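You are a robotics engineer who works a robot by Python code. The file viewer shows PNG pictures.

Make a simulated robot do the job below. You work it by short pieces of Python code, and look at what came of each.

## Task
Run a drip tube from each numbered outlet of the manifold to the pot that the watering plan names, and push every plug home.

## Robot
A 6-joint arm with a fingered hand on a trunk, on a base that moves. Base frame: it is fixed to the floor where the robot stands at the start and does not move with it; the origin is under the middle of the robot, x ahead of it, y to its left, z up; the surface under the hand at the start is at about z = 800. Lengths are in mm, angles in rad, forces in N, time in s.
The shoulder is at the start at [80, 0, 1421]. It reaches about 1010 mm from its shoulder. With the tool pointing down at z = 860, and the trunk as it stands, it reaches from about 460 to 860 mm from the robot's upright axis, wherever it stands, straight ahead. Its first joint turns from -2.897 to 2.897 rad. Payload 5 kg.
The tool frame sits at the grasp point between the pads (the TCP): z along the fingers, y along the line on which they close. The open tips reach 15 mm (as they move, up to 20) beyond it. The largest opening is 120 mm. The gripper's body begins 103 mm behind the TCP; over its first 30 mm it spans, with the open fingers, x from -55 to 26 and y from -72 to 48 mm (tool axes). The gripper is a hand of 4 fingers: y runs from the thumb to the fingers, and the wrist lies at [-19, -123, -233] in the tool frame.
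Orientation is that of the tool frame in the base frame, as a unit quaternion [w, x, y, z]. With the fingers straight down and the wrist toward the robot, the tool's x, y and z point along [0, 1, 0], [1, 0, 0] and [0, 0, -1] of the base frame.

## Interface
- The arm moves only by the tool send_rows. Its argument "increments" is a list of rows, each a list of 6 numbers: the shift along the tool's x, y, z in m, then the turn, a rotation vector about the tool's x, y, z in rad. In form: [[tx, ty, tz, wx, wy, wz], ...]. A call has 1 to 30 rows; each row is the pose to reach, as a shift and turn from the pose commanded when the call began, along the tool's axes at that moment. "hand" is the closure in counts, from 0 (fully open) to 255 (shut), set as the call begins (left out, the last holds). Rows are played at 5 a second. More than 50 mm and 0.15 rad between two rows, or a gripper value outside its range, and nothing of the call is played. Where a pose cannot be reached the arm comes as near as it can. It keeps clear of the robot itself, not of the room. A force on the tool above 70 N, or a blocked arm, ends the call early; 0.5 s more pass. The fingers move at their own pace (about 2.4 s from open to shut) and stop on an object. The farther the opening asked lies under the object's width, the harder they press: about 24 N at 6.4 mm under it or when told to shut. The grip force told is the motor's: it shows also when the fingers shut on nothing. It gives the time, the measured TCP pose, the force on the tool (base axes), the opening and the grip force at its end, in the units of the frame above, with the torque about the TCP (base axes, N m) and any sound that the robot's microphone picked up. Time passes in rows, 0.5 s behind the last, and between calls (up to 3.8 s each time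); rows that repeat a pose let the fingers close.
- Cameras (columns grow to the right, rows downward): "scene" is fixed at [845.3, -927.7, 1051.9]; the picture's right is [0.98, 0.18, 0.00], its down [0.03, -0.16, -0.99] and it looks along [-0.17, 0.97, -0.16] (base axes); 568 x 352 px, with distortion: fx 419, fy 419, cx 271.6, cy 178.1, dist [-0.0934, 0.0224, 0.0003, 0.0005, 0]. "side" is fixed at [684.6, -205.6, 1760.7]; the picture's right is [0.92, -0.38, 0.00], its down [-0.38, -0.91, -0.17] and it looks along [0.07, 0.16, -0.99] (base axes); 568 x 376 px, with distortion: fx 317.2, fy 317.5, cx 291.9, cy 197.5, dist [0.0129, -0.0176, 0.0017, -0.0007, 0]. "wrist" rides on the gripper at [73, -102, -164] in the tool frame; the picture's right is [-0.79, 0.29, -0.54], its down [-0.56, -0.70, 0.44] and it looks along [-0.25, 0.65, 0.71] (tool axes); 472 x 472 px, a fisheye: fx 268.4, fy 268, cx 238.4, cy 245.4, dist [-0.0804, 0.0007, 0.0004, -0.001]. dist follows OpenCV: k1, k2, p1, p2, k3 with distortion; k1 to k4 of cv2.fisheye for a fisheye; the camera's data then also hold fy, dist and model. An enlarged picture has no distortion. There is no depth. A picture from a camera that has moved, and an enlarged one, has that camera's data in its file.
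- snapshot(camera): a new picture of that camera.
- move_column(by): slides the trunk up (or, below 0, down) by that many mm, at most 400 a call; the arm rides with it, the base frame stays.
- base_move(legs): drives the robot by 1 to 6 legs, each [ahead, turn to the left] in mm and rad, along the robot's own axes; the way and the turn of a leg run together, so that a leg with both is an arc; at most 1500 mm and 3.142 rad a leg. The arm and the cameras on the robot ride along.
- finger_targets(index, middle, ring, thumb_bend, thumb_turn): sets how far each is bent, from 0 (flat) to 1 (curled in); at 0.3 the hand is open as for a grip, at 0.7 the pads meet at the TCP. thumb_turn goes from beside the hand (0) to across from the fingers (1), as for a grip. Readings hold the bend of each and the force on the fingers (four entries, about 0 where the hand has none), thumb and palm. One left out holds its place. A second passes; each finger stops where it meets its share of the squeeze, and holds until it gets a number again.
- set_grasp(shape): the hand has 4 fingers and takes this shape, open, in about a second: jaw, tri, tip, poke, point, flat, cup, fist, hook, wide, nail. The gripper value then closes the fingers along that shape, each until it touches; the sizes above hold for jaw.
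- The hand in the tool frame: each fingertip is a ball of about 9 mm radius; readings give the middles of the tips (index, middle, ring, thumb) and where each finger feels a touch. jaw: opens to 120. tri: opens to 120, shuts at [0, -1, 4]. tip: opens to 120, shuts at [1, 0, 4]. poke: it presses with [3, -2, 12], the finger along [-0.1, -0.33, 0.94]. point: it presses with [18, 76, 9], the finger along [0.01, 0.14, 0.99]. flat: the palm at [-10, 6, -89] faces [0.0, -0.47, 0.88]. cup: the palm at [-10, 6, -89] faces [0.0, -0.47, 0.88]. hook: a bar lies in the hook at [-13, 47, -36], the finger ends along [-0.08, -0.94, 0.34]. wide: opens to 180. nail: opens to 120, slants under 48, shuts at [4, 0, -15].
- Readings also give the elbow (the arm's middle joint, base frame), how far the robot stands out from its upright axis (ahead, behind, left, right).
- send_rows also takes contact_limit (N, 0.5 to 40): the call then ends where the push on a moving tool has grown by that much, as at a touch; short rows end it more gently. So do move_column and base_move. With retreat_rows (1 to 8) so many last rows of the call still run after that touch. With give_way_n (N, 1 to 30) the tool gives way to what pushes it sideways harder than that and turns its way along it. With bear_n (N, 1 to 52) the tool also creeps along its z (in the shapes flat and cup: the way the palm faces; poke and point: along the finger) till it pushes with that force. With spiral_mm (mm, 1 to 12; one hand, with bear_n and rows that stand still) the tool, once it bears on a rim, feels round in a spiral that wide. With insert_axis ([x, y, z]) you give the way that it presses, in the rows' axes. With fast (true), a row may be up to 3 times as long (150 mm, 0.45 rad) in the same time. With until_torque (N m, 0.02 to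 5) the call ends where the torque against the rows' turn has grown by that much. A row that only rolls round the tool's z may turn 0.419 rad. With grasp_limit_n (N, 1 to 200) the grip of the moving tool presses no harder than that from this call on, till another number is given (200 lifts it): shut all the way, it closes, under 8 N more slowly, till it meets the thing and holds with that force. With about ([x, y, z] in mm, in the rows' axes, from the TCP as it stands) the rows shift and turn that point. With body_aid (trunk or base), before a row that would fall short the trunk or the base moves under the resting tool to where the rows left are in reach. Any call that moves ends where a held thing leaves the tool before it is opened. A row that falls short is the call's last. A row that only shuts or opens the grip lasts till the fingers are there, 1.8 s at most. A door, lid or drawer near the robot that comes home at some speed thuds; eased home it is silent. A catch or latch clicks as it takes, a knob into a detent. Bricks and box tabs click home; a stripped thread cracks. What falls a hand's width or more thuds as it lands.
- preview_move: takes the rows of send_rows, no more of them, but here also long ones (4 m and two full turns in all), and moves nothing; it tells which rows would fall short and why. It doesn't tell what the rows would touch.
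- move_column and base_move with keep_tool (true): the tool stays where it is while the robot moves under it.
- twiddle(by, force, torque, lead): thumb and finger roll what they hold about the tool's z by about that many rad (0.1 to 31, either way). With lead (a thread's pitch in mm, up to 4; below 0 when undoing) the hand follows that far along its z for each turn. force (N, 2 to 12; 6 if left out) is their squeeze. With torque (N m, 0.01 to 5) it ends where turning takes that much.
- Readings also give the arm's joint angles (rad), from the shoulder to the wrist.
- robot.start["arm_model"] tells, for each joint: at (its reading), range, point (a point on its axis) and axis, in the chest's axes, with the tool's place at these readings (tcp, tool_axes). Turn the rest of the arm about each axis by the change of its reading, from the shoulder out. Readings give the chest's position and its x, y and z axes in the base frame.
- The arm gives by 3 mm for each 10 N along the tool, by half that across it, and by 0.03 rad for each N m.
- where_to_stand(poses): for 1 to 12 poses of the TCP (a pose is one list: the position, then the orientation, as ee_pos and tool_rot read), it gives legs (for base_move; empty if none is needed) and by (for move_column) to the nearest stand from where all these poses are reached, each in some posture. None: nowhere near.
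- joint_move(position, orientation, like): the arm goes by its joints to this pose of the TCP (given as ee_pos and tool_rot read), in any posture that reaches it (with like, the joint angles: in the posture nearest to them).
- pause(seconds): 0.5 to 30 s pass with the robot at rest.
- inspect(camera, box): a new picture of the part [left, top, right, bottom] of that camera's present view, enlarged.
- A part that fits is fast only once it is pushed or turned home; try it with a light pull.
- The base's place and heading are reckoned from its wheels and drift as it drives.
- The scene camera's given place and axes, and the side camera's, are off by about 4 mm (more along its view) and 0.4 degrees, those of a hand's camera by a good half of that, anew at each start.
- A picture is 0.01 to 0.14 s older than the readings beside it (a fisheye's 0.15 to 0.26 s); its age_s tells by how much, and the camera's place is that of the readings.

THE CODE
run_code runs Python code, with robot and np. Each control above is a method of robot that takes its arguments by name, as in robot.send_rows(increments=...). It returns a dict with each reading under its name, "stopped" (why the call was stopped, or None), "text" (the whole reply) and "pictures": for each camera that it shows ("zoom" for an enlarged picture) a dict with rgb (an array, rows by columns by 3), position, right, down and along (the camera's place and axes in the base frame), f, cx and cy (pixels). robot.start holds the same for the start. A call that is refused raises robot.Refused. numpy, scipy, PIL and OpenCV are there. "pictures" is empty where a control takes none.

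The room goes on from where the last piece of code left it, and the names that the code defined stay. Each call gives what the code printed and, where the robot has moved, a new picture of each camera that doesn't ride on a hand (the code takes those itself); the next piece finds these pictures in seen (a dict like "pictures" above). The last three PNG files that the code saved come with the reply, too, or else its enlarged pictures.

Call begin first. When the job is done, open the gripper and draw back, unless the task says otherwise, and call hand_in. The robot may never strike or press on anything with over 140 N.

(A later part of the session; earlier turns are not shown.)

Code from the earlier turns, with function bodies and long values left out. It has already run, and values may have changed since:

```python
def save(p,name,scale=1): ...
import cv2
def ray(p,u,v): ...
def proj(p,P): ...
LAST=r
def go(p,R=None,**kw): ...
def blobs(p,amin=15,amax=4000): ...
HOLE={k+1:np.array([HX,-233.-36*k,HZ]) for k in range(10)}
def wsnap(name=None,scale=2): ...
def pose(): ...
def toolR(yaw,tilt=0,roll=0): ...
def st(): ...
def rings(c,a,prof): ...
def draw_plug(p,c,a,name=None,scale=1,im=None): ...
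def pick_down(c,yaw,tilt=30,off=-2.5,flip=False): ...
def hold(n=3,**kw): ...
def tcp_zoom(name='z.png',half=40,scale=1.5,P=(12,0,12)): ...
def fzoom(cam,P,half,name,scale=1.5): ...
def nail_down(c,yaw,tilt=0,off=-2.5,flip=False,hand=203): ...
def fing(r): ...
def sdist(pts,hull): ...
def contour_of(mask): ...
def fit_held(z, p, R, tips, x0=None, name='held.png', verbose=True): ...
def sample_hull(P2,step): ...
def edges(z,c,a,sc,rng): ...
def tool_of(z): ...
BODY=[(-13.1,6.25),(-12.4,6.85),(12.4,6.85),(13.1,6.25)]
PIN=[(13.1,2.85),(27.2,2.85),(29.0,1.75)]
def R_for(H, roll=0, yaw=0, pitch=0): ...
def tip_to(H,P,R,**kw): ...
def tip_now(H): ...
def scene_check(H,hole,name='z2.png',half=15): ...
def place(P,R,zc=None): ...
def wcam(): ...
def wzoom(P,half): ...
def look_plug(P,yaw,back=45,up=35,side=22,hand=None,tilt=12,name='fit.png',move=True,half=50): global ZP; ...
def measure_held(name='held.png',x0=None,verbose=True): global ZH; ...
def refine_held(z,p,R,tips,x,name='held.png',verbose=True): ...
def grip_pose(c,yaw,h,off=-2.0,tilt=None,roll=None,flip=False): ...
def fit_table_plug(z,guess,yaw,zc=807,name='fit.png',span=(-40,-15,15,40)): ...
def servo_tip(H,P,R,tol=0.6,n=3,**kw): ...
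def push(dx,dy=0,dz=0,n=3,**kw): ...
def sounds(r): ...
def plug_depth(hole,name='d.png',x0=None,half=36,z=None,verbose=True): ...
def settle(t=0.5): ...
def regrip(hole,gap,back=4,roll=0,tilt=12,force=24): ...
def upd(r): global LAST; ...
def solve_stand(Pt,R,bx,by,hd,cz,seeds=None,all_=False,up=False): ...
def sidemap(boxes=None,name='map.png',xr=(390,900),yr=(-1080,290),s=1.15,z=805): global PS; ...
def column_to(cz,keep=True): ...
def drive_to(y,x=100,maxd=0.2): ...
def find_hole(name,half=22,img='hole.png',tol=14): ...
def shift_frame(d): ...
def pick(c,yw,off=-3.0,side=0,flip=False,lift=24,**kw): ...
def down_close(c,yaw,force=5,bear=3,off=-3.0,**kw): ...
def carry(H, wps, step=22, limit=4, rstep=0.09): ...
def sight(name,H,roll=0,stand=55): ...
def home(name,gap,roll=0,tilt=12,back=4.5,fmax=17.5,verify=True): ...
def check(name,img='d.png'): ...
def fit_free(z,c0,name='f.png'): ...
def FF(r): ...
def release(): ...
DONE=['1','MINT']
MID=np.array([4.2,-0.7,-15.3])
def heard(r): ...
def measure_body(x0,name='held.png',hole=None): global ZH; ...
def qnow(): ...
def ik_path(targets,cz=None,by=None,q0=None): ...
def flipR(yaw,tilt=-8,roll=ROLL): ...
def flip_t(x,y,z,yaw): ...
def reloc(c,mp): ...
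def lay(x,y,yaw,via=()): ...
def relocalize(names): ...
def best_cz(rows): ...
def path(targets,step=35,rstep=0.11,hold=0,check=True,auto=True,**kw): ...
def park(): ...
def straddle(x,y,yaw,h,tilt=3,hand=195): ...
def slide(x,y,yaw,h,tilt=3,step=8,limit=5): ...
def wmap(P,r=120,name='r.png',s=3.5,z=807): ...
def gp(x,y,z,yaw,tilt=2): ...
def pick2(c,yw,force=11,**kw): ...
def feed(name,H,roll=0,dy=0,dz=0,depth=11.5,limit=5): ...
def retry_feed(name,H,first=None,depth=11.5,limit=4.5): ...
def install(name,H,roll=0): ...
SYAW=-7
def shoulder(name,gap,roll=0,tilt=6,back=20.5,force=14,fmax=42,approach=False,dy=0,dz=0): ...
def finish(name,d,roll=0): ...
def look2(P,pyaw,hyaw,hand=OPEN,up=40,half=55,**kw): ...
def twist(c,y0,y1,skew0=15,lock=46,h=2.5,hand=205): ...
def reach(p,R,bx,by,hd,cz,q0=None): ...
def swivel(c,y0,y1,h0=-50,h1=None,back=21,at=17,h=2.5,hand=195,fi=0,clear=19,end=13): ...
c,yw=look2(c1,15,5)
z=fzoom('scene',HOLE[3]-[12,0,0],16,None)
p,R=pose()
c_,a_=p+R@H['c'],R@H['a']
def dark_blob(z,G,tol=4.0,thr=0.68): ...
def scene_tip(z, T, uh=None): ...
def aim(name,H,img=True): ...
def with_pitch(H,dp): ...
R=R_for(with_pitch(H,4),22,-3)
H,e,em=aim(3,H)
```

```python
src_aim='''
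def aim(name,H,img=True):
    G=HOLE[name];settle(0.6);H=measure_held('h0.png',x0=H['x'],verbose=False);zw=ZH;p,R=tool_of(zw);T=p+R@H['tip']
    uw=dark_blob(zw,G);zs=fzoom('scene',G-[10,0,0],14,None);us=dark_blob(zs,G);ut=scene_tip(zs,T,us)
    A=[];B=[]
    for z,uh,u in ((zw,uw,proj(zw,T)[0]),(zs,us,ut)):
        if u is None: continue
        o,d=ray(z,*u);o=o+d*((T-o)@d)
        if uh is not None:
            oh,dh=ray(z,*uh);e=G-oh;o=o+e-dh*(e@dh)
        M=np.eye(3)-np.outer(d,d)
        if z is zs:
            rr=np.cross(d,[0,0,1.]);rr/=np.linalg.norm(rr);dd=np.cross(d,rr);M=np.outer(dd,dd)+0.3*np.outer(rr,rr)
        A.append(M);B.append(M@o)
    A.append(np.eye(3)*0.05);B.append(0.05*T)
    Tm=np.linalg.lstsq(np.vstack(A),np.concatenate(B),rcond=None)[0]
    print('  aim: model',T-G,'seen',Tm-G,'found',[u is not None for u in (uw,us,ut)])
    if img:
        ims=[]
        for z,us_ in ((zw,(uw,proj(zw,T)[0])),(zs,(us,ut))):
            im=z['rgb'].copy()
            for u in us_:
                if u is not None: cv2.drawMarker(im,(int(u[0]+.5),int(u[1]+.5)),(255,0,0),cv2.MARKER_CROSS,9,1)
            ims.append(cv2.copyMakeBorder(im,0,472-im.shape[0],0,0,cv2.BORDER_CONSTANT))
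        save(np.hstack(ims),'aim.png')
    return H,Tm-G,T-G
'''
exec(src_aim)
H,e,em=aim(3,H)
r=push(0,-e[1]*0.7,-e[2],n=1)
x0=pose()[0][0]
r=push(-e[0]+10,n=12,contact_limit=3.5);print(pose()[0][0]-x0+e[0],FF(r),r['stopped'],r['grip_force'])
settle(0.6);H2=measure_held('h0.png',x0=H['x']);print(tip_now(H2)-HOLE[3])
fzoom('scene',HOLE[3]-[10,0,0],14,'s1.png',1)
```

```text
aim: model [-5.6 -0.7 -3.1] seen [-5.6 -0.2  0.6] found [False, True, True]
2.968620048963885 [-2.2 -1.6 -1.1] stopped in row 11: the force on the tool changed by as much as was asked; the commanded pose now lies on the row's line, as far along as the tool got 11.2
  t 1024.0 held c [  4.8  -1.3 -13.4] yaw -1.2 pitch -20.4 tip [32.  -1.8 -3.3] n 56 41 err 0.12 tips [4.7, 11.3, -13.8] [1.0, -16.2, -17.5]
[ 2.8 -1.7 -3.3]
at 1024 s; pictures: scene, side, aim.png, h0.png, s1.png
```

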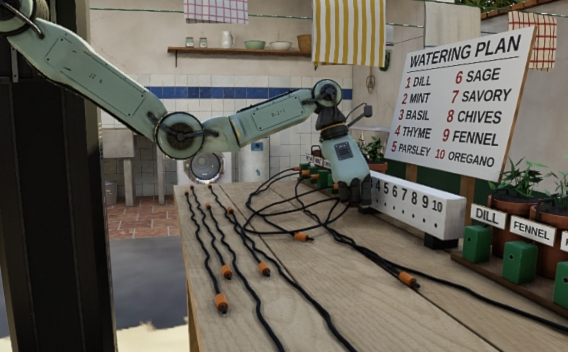

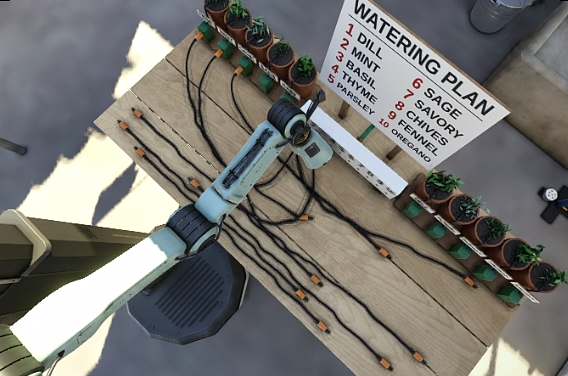

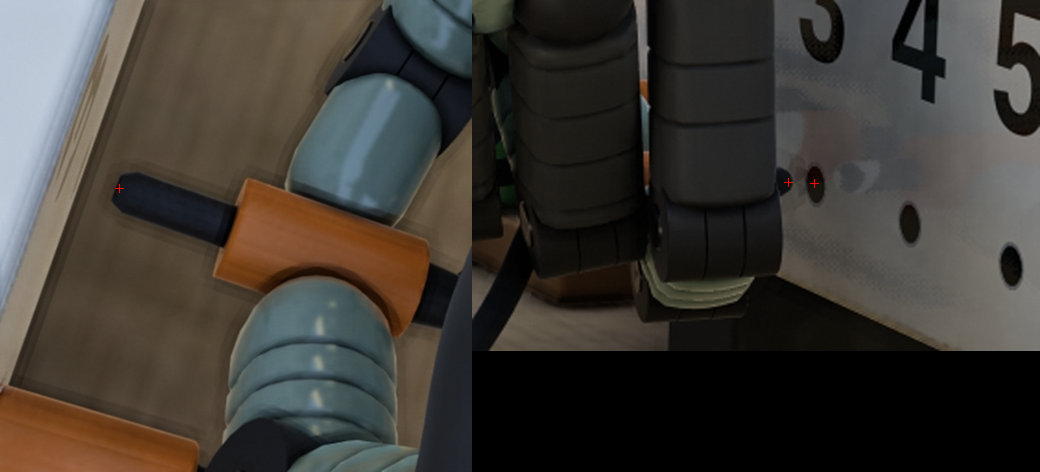

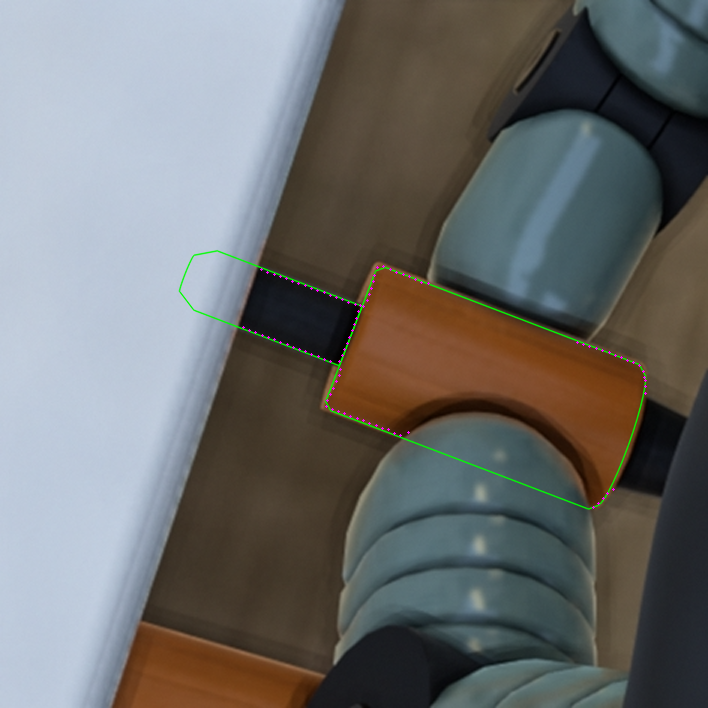

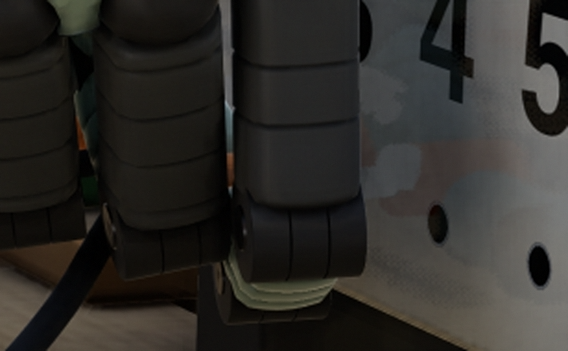

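```python
def feed_on(name,H,goal=11.5,lim=4.5,n=3):
    for i in range(n):
        F=FF(settle(0.5));lat=np.clip(np.where(np.abs(F[1:])>0.5,F[1:]*0.6,0),-1.2,1.2)
        d=(tip_now(H)-HOLE[name])[0]
        r=push(0.3,lat[0],lat[1],n=1)
        r=push(min(goal-d,7),n=8,contact_limit=lim);F=FF(settle(0.5))
        H=measure_held('h0.png',x0=H['x'],verbose=False);e=tip_now(H)-HOLE[name]
        print('  on: lat',lat,'depth',e,'F',F,'stopped' if r['stopped'] else '','c',H['c'],'ang',H['x'][3:],'gf',LAST['grip_force'])
        if e[0]>8 or e[0]<d+1: break
    return H,e[0]
H,d=feed_on(3,H2)
```

```text
on: lat [-0.7  0. ] depth [ 9.4 -1.2 -4. ] F [-2.2 -0.7 -0.1] stopped c [  4.4  -1.3 -13.5] ang [ -2.4 -21.2] gf 11.2
at 1028 s; pictures: scene, side, h0.png
```

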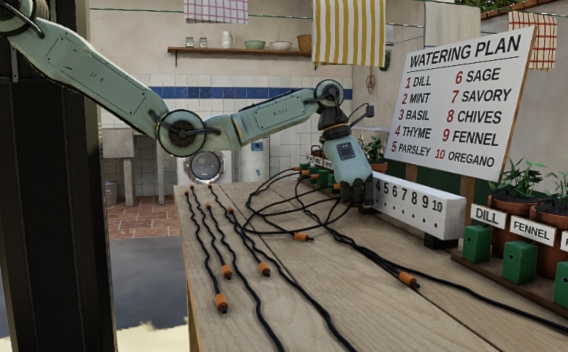

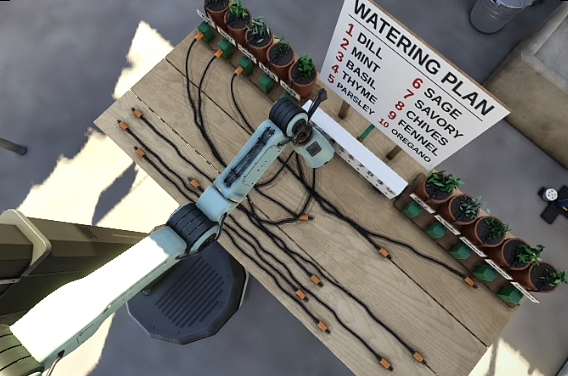

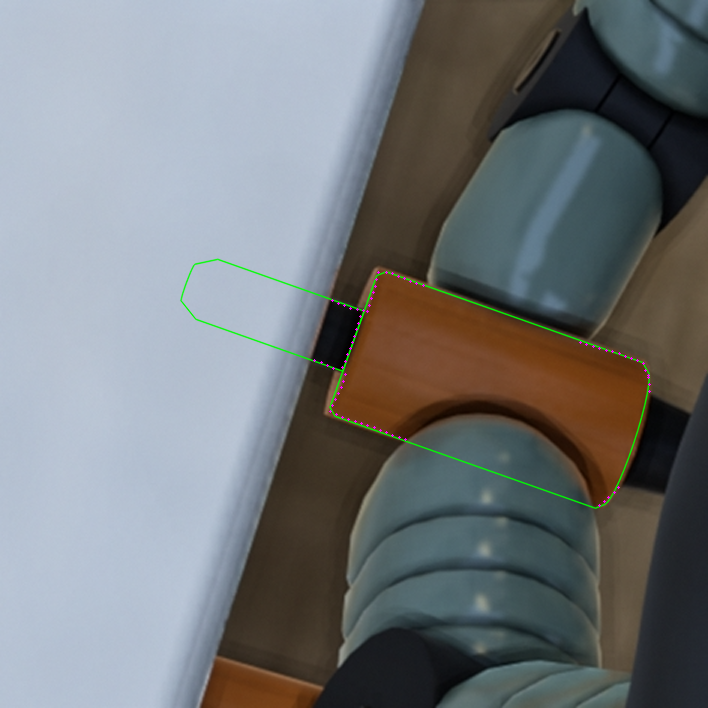

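```python
def finish(name,d,roll=0,dy=0,dz=0):
    ok=shoulder(name,16-d+0.7,roll=roll*1.15,dy=dy,dz=dz)
    release();g=check(name)
    if ok and abs(g)<2: DONE.append(name)
    print('DONE',DONE);return ok
finish(3,d,24,dy=-0.5,dz=-1)
```

```text
regrip open 0.6 at [-0.6  0.1 -0.7] F [-0.5 -0.5 -0.1]
  >> heard: snap
   ff [11.4, 0.0, 0.0, 0.1, 10.6, 0.0] [5.0, 7.6, -14.2] [1.7, -12.0, -16.8] [[6.0, 2.2, -15.7], None, None, [3.1, -4.8, -16.9]] F [-8.6 -0.3 -0.3]
  push 1.3:4 2.1:7 4.1:10 4.2:11 7.3:9* 9.2:11 9.9:17 lat [0.5 0.4] snap True
gap 0.5 [-0.6 -0.3  0.9  0.3]
DONE ['1', 'MINT', 'THYME', 2, 'CHIVES', 'BASIL', 3]
at 1048 s; pictures: scene, side, d.png
```

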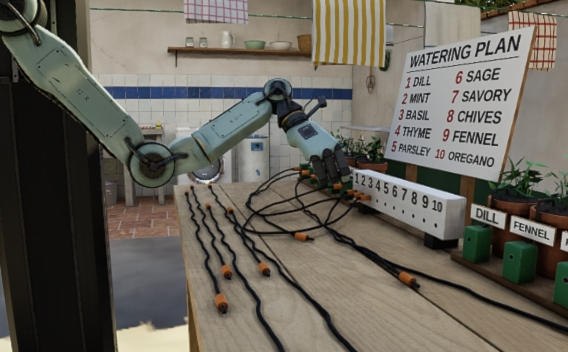

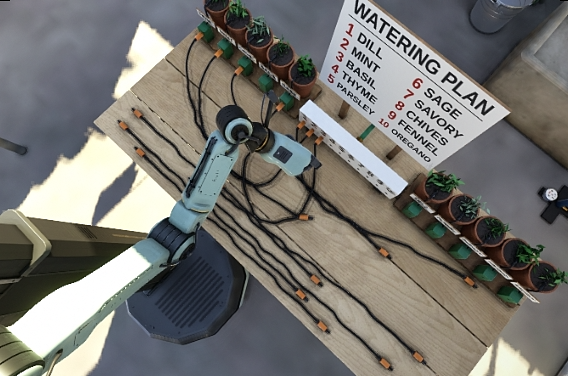

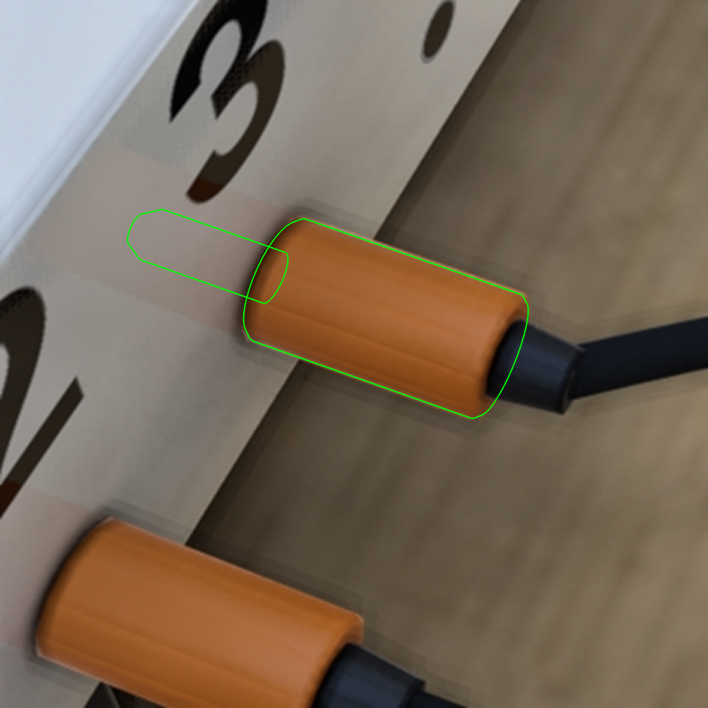

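```python
park();M=sidemap();fzoom('scene',[720,-380,815],90,'s1.png')
```

```text
[(833, -905, 92, 308), (727, -669, 94, 292), (643, -425, 125, 298), (572, -924, 91, 285), (543, -169, 91, 294), (532, -572, 88, 280), (530, 187, 90, 317), (496, -865, 88, 279), (494, -110, 92, 295), (472, 190, 90, 311), (473, -569, 90, 265), (451, -673, 87, 269), (448, 85, 89, 312)]
at 1054 s; pictures: scene, side, map.png, s1.png
```

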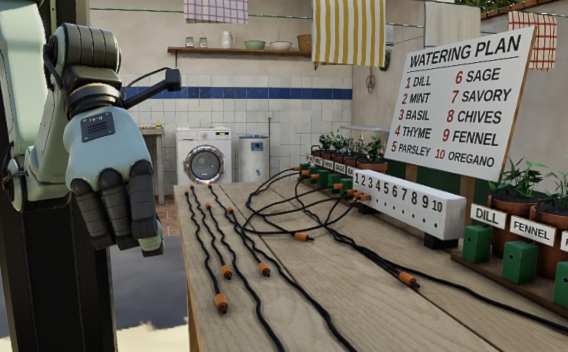

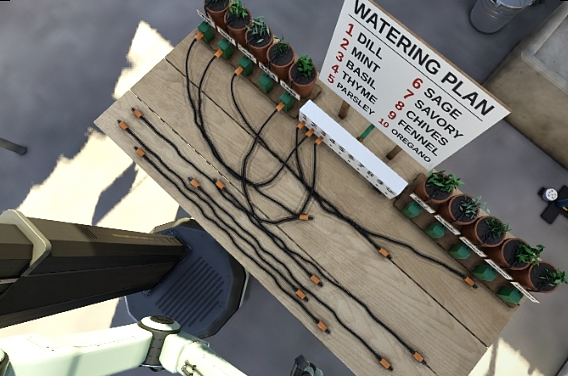

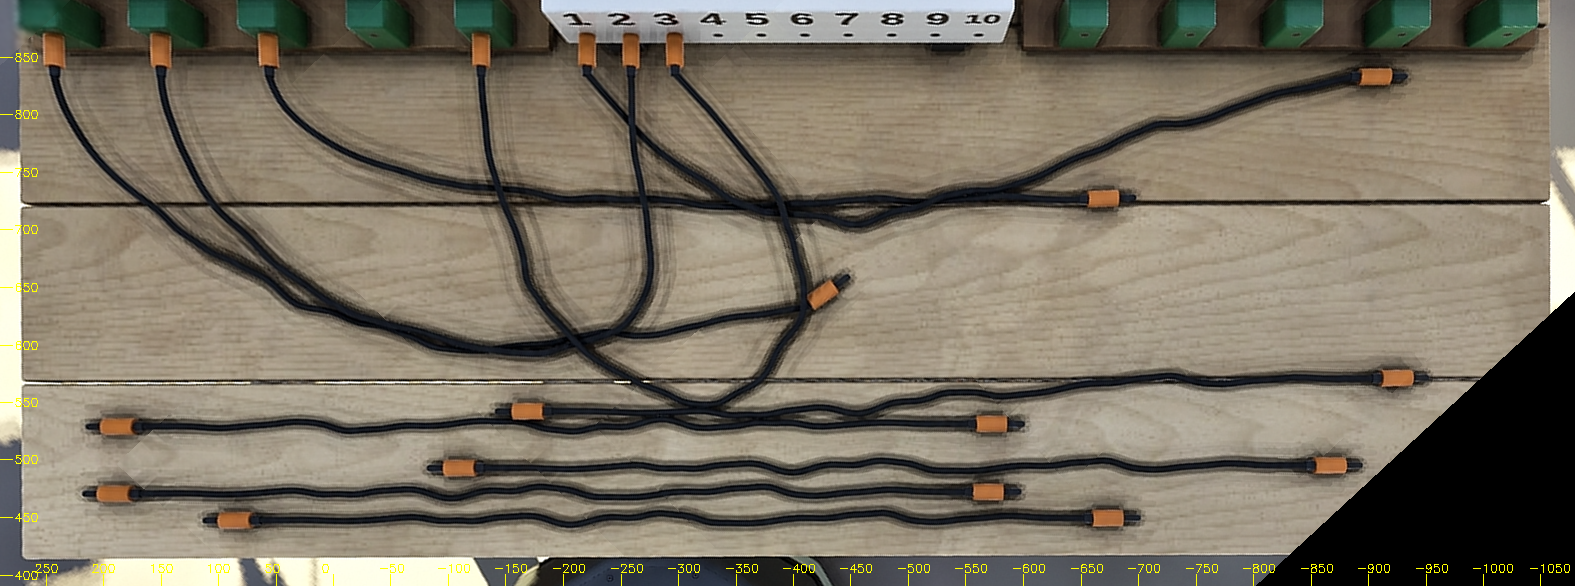

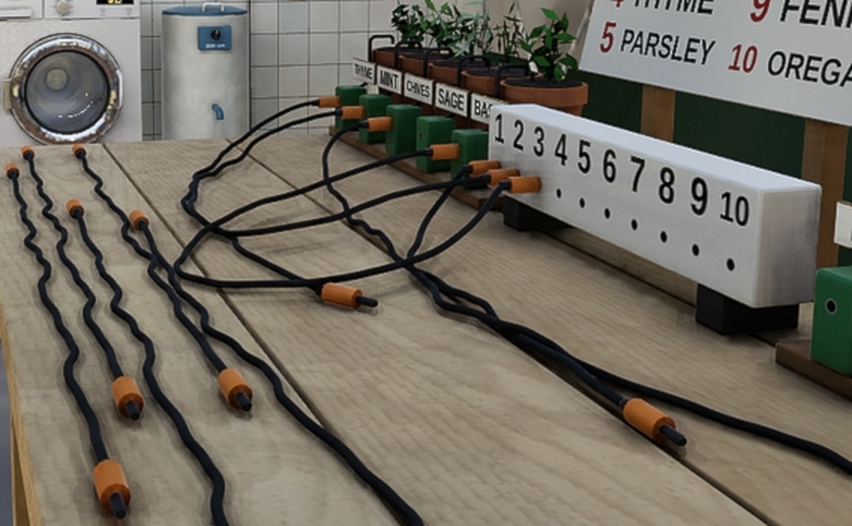

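```python
path([(np.array([540,-520,890.]),toolR(10,12)),(np.array([650,-390,862.]),toolR(0,12))],step=45,hand=195)
column_to(1255)
wmap((670,-410),r=80,s=4,name='r0.png',z=810)
straddle(686,-402,5,4);slide(680,-325,0,4,step=10)
p,R=pose();go(p+[0,-10,2],R,step=5);go(p+[0,-10,40],R,step=10)
go([625,-385,862.],toolR(0,12));wmap((665,-400),r=80,s=4,z=810)
```

```text
straddle at [ 685.1 -402.6  815.3] False
  slid to [ 680.8 -324.1  815.2] [ 0.2 -1.2 -0.4] False
at 1069 s; pictures: scene, side, r0.png, r.png
```

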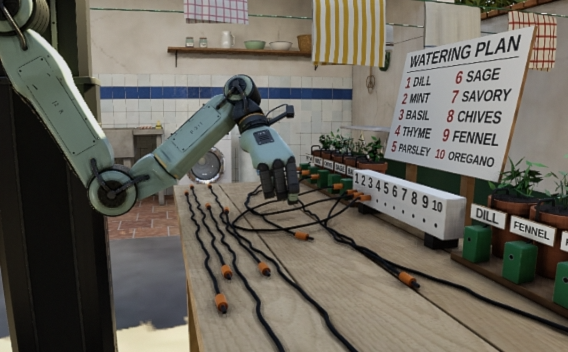

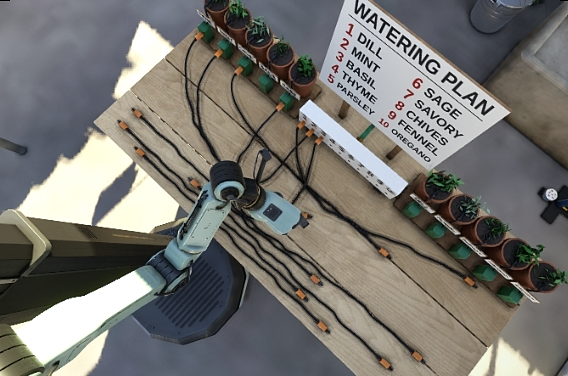

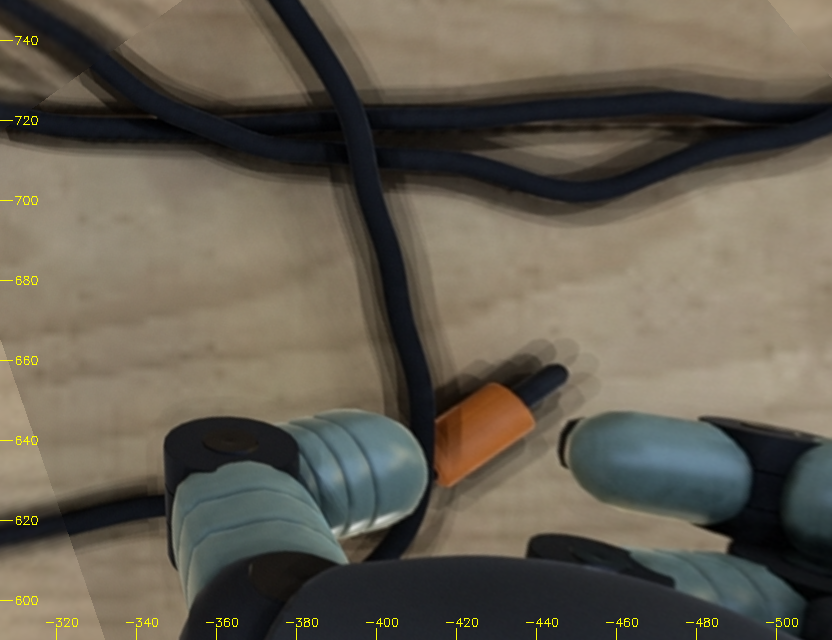

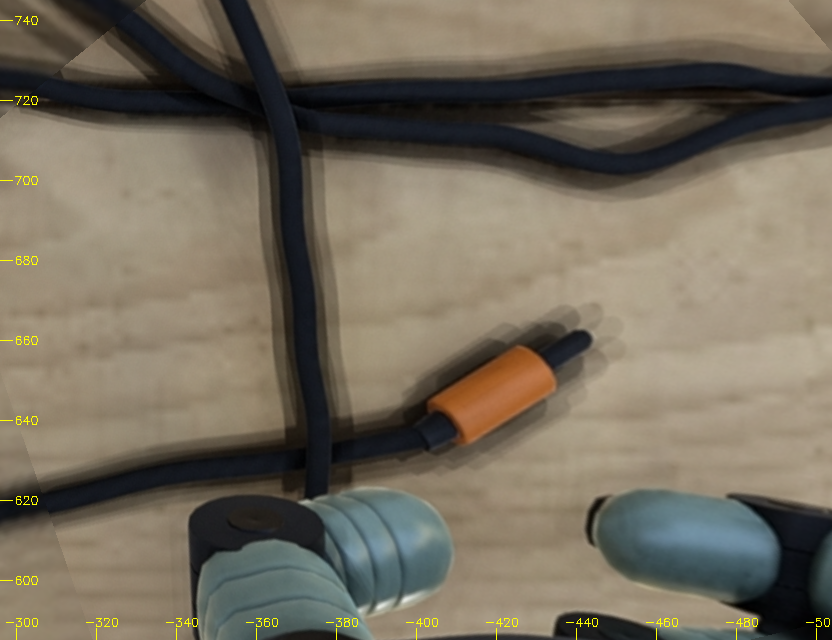

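```python
c,yw,e=look_plug((647,-419),-58,move=False);print(c,yw,e)
Hn=dict(a=np.array([np.cos(np.radians(7)),0,np.sin(np.radians(7))]))
def ins_poses(name,roll):
    R1=R_for(Hn,roll);R2=R_for(dict(a=np.array([np.cos(np.radians(SYAW))*np.cos(np.radians(6)),np.sin(np.radians(SYAW)),np.sin(np.radians(6))])),roll*1.15)
    return [(HOLE[name]-[25,0,0]-R1@MID,R1),(HOLE[name]-[30,0,0]-R2@MID,R2)]
def best_reach(poses,by,bx=102,hd=-90):
    return max(((min(reach(p,R,bx,by,hd,cz)[0] for p,R in poses),cz) for cz in range(1170,1400,30)))
for by in (-180,-100,-50,0,50,100,150):
    print(by,'pick',best_reach([grip_pose(c,yw,0,-3),grip_pose(c,yw,24,-3)],by),'pick+8',best_reach([grip_pose(c,yw+8,0,-3)],by),'ins',best_reach(ins_poses(4,24),by))
```

```text
[ 645.7 -420.3  807. ] -58.071146574569795 0.2087776204449475
-180 pick (-1, 1380) pick+8 (0.08, 1380) ins (0.39, 1320)
-100 pick (0.09, 1380) pick+8 (0.18, 1380) ins (np.float64(0.36), 1290)
-50 pick (np.float64(0.18), 1380) pick+8 (0.26, 1380) ins (0.31, 1230)
0 pick (np.float64(0.18), 1350) pick+8 (0.26, 1350) ins (0.28, 1170)
50 pick (0.13, 1290) pick+8 (0.28, 1320) ins (-1, 1380)
100 pick (np.float64(0.12), 1260) pick+8 (np.float64(0.27), 1290) ins (-1, 1380)
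150 pick (np.float64(0.12), 1170) pick+8 (0.25, 1200) ins (-1, 1380)
at 1070 s; pictures: scene, side, fit.png
```

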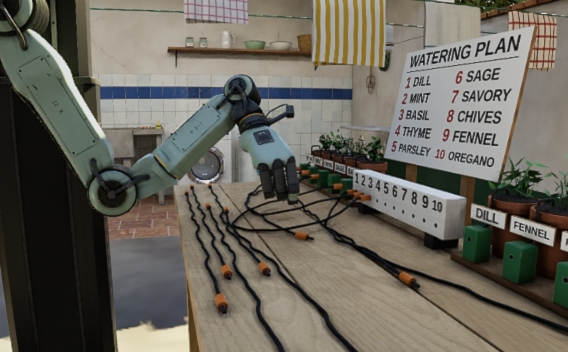

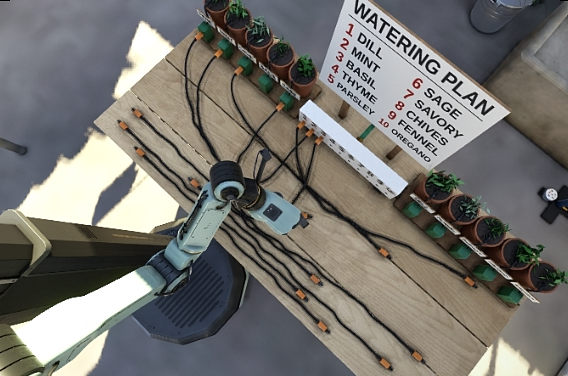

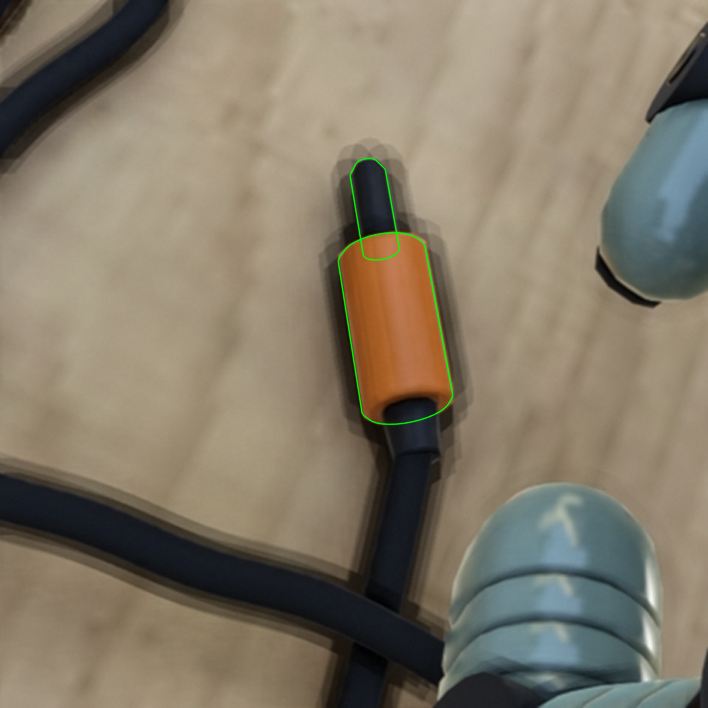

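```python
c0=c.copy()
go([625,-430,900.],toolR(0,12));column_to(1340)
drive_to(-60)
c,yw=look2(c0,-58,-35);c=reloc(c,c0)
column_to(1380)
c,yw,e=look_plug(c,yw,move=False);print(c,yw,e)
print(ik_path([grip_pose(c,yw+3,24,-3),grip_pose(c,yw+3,-2,-3)]))
H=pick2(c,yw+3)
```

```text
base [ 99.4 -58.7 -89.8]
plug [ 646.  -420.9  807. ] yaw -57.4 err 0.19
[ 645.8 -420.3  807. ] -57.4312239171056 0.1895345882017804
[0.16, 0.25]
  down: pinch height 809.8 [None, None, None, [-1.8, -13.5, -7.2]]
  ff [3.3, 0.0, 0.1, 0.0, 3.3, 0.1] tips [4.9, 10.8, -15.0] [3.6, -17.2, -17.1] touch [[4.8, 4.1, -13.9], None, None, [2.4, -8.9, -15.3]]
  opening 8.4
  t 1088.2 held c [  4.9  -2.1 -10.9] yaw -5.5 pitch -6.4 tip [33.6 -4.9 -7.6] n 54 71 err 0.13 tips [5.1, 10.4, -13.3] [2.4, -15.3, -16.5]
  gf 10.9
at 1088 s; pictures: scene, side, fit.png, h0.png
```

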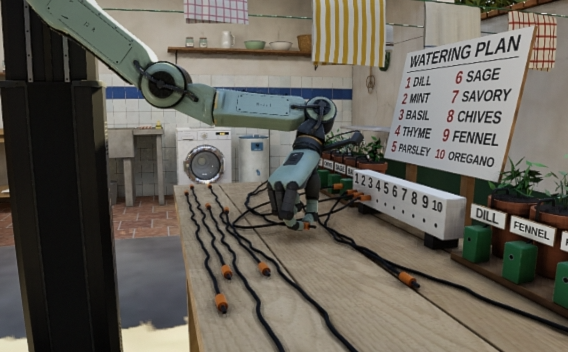

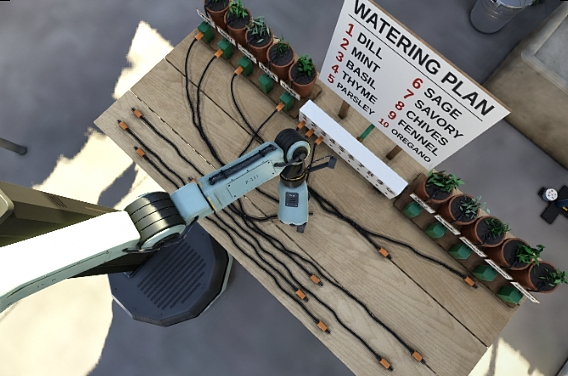

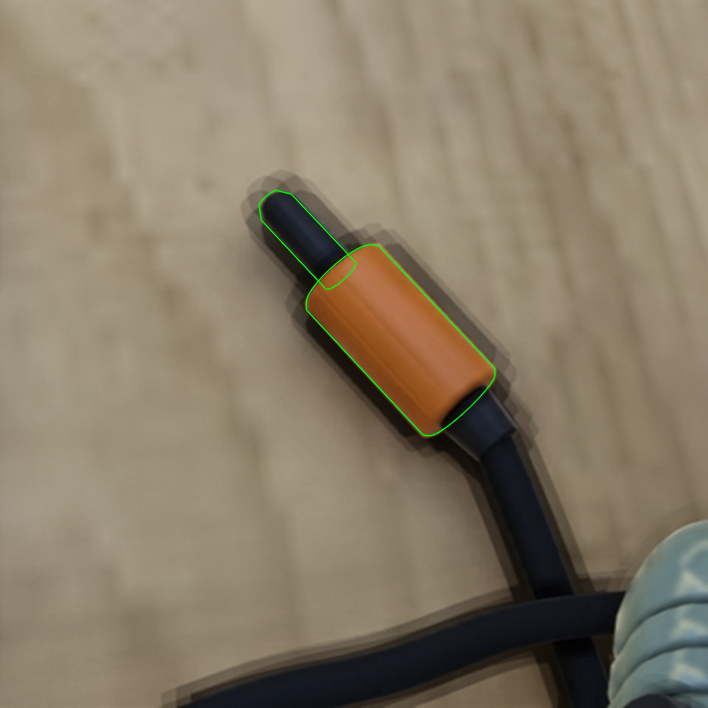

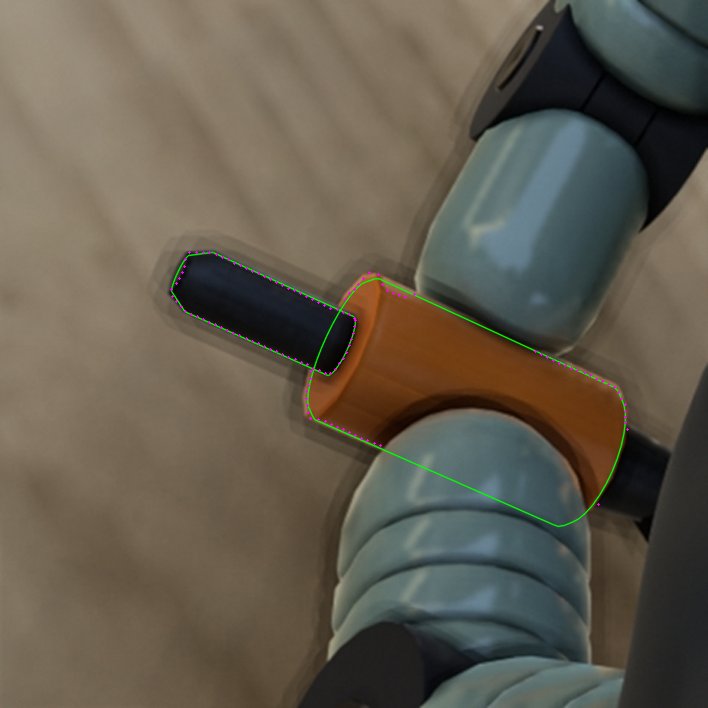

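```python
carry(H,[(690,-420,840,-40),(745,-395,852,-15)],limit=None);column_to(1255)
carry(H,[(765,-355,858,0)],limit=None);st()
H=measure_held('h0.png',x0=H['x'])
fzoom('scene',[740,-360,830],70,'s1.png');wsnap('w.png')
```

```text
t 1094 tcp [ 761.1 -356.3  847. ] yaw -5.2 tilt 6.5 F [ 0.6  0.1 -0.6] open 5.6 gf 11.1 q [-1.43, 0.74, 1.21, -0.65, -1.75, 1.37] base 99 -58 -89.8 cz 1258.7
  t 1094.0 held c [  5.1  -2.8 -11.6] yaw -5.7 pitch -5.4 tip [33.8 -5.6 -8.9] n 47 71 err 0.07 tips [5.1, 10.4, -13.3] [2.4, -15.3, -16.5]
at 1094 s; pictures: scene, side, h0.png, s1.png, w.png
```

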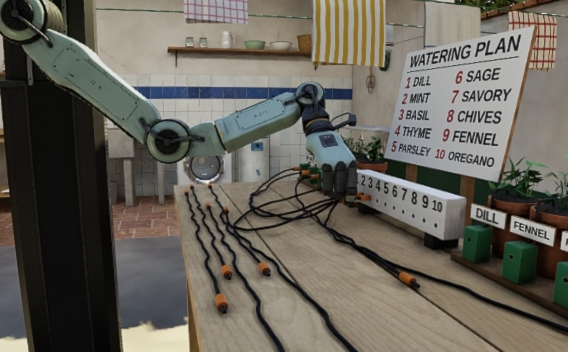

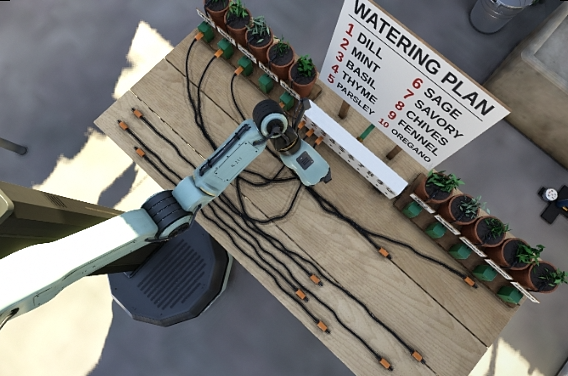

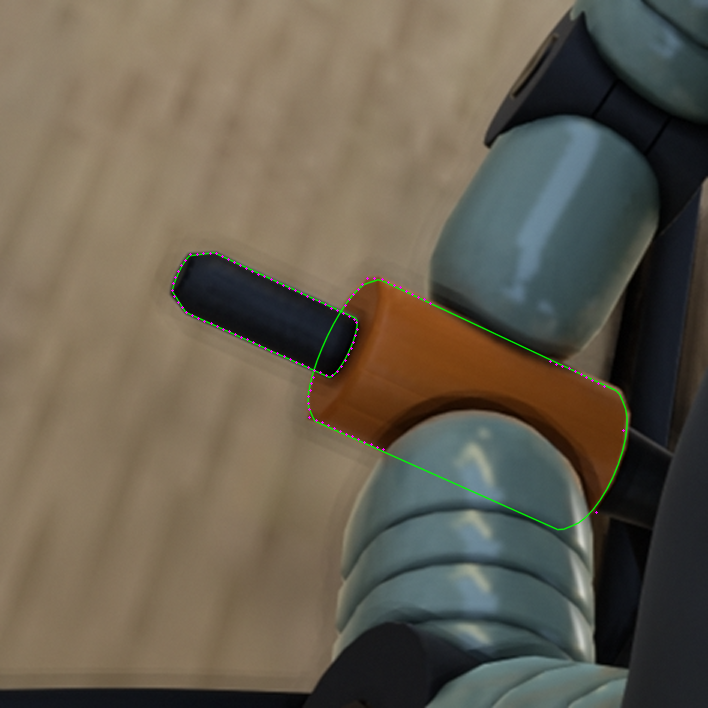

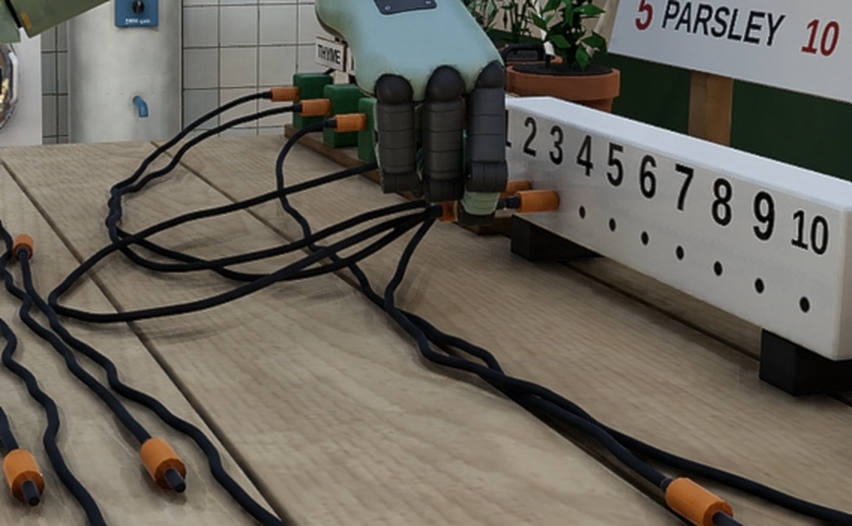

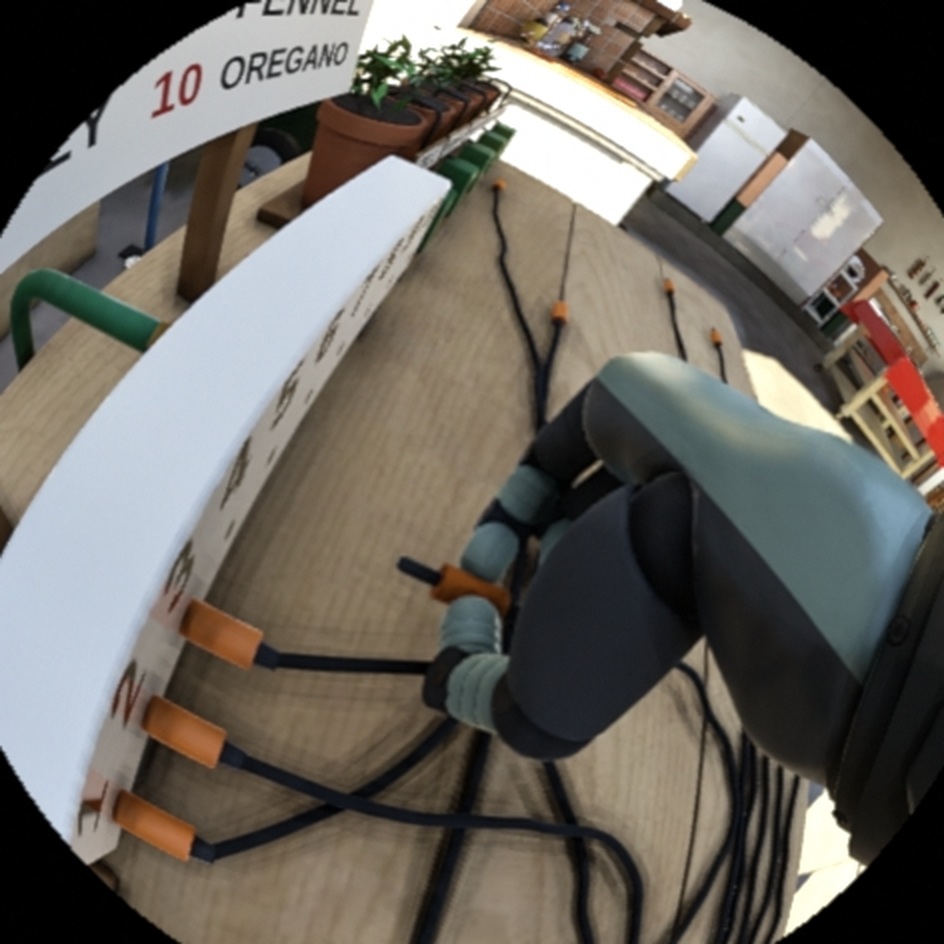

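```python
def enter(name,H,roll,yaw=-3,dz0=-1.5,dp=2,use_scene=True):
    R=R_for(with_pitch(H,dp),roll,yaw);r=tip_to(H,HOLE[name]-[20,0,-dz0],R,step=12,rstep=0.07,contact_limit=4)
    H=measure_held('h0.png',x0=H['x']);R=R_for(with_pitch(H,dp),roll,yaw)
    r=tip_to(H,HOLE[name]-[7,0,-dz0],R,step=5,rstep=0.05,contact_limit=4)
    H,e,em=aim(name,H)
    if abs(e[2]-em[2])<1e-2 or abs(e[2]-em[2])>6: e=em-[0,0,dz0];print('  no scene fix')
    r=push(0,-e[1]*0.7,-e[2],n=1);x0=pose()[0][0]
    r=push(-e[0]+10,n=12,contact_limit=3.5);F=FF(settle(0.5))
    H=measure_held('h0.png',x0=H['x'],verbose=False);d=tip_now(H)-HOLE[name]
    print('  entered: depth',d,'F',F,'stopped' if r['stopped'] else '','c',H['c'],'ang',H['x'][3:])
    return H,d[0],em-e
H=sight(4,H,roll=10)
H,d,bias=enter(4,H,24)
```

```text
hole 4 [-0.9 -0.4  0. ] size 7.5 ray [0.27, -0.32, -0.91]
  t 1095.8 held c [  5.   -2.6 -11.4] yaw -5.7 pitch -5.6 tip [33.7 -5.5 -8.5] n 53 71 err 0.07 tips [5.1, 10.4, -13.3] [2.4, -15.3, -16.5]
  t 1097.5 held c [  5.   -2.6 -10.5] yaw -8.0 pitch -4.2 tip [33.6 -6.7 -8.4] n 53 71 err 0.08 tips [6.2, 10.3, -14.3] [2.4, -15.3, -16.5]
  aim: model [-6.2  2.1  0.2] seen [-6.2  2.   0.2] found [False, False, False]
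  no scene fix
  >> out of reach, approached as far as the arm can: row 10 (row 10: the arm is stretched; short by 3.0 mm and 0.0 rad)
pin not seen
  entered: depth [ 3.8 -1.3 -5.8] F [-1.9  0.  -0.3]  c [  5.5  -3.  -11.2] ang [ -2.3 -10.9]
at 1103 s; pictures: scene, side, hole.png, aim.png, h0.png
```

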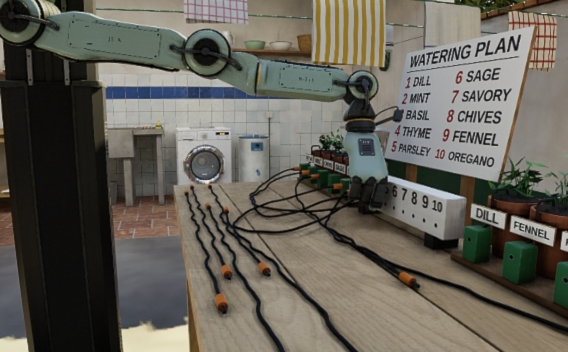

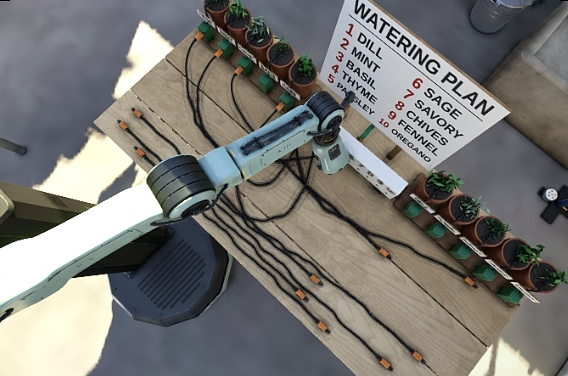

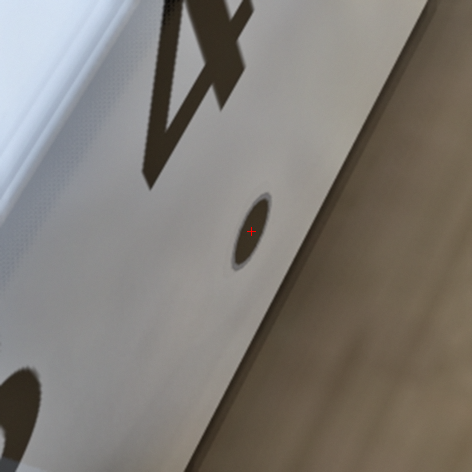

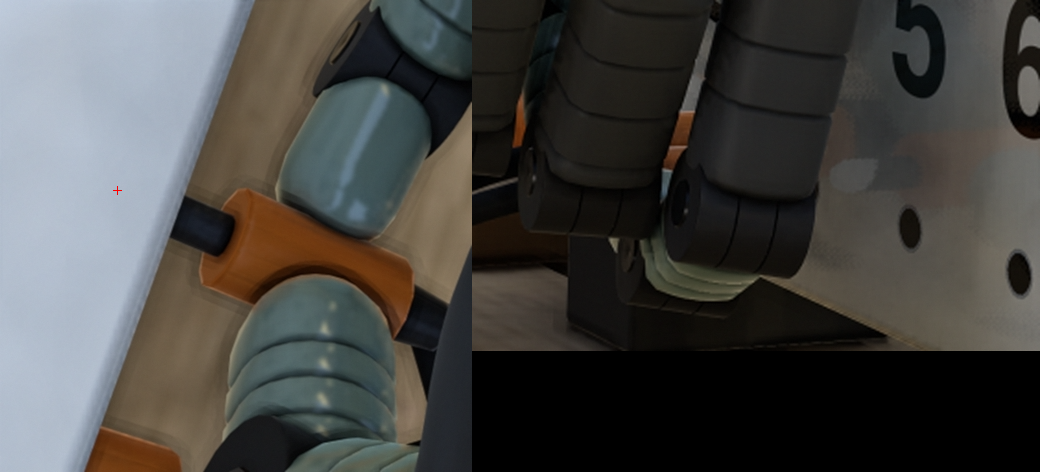

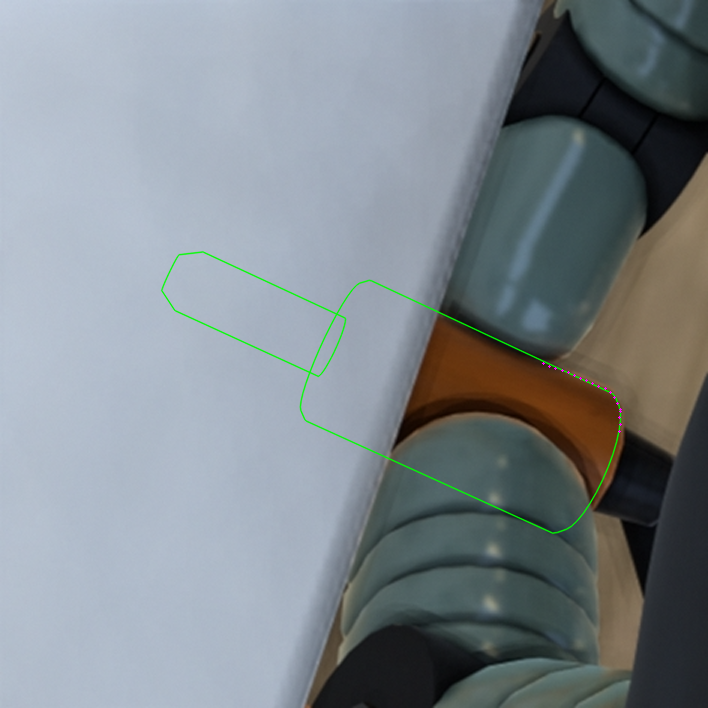

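```python
st()
r=push(-8,n=3);r=push(-25,0,3,n=3);st()
r=upd(robot.base_move(legs=[[130.,0.]],keep_tool=True));print(r['stopped']);st()
H=measure_held('h0.png')
H=sight(4,H,roll=10)
```

```text
t 1103 tcp [ 824.1 -337.   838.1] yaw -11.7 tilt -1.0 F [-1.6  0.2 -0.1] open 4.4 gf 10.6 q [-1.33, 1.28, 0.18, -0.24, -1.48, 1.55] base 100 -58 -89.8 cz 1254.5
t 1105 tcp [ 791.5 -337.8  842. ] yaw -11.7 tilt -1.0 F [ 0.5 -0.9  0.3] open 4.4 gf 11.2 q [-1.32, 1.0, 0.8, -0.25, -1.79, 1.46] base 100 -58 -89.8 cz 1254.6
None
t 1108 tcp [ 791.3 -334.9  841.9] yaw -11.6 tilt -1.0 F [-0.1  0.  -1.2] open 4.4 gf 10.8 q [-1.5, 0.92, 0.96, -0.25, -1.92, 1.62] base 99 -184 -89.8 cz 1254.8
  t 1108.5 held c [  5.3  -3.  -10.7] yaw -8.8 pitch -3.8 tip [33.9 -7.5 -8.7] n 54 71 err 0.07 tips [6.2, 10.3, -14.3] [2.4, -15.3, -16.5]
  hole 4 [0.6 2.4 0. ] size 7.4 ray [0.24, -0.29, -0.93]
  t 1110.6 held c [  5.4  -3.2 -10.8] yaw -8.9 pitch -3.9 tip [34.  -7.6 -8.8] n 54 71 err 0.07 tips [6.2, 10.3, -14.3] [2.4, -15.3, -16.5]
at 1111 s; pictures: scene, side, hole.png, h0.png
```

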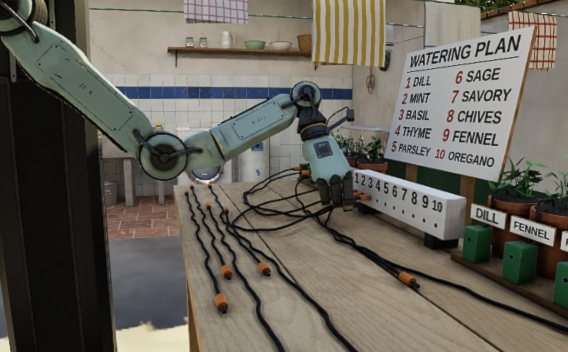

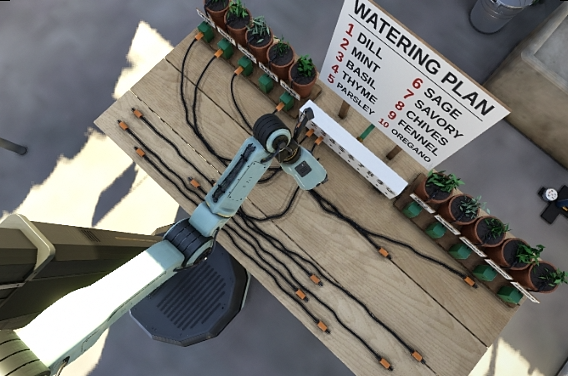

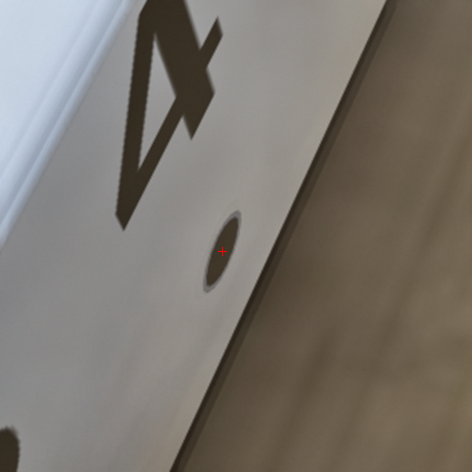

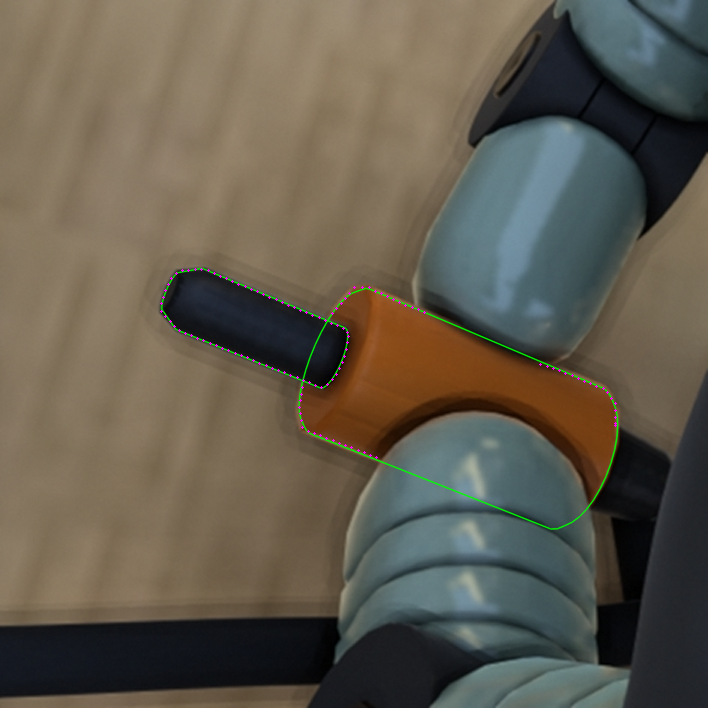

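```python
def show(name,H,roll,yaw=-14,pitch=6,stand=13):
    R=R_for(H,roll,yaw,pitch);r=tip_to(H,HOLE[name]-[stand,0,1.5],R,step=12,rstep=0.07,contact_limit=4)
    return aim(name,H)
H,e,em=show(4,H,14,yaw=-12,pitch=10)
```

```text
aim: model [-15.5   1.7  -0.4] seen [-15.5   1.7  -0.4] found [False, True, False]
at 1113 s; pictures: scene, side, h0.png, aim.png
```

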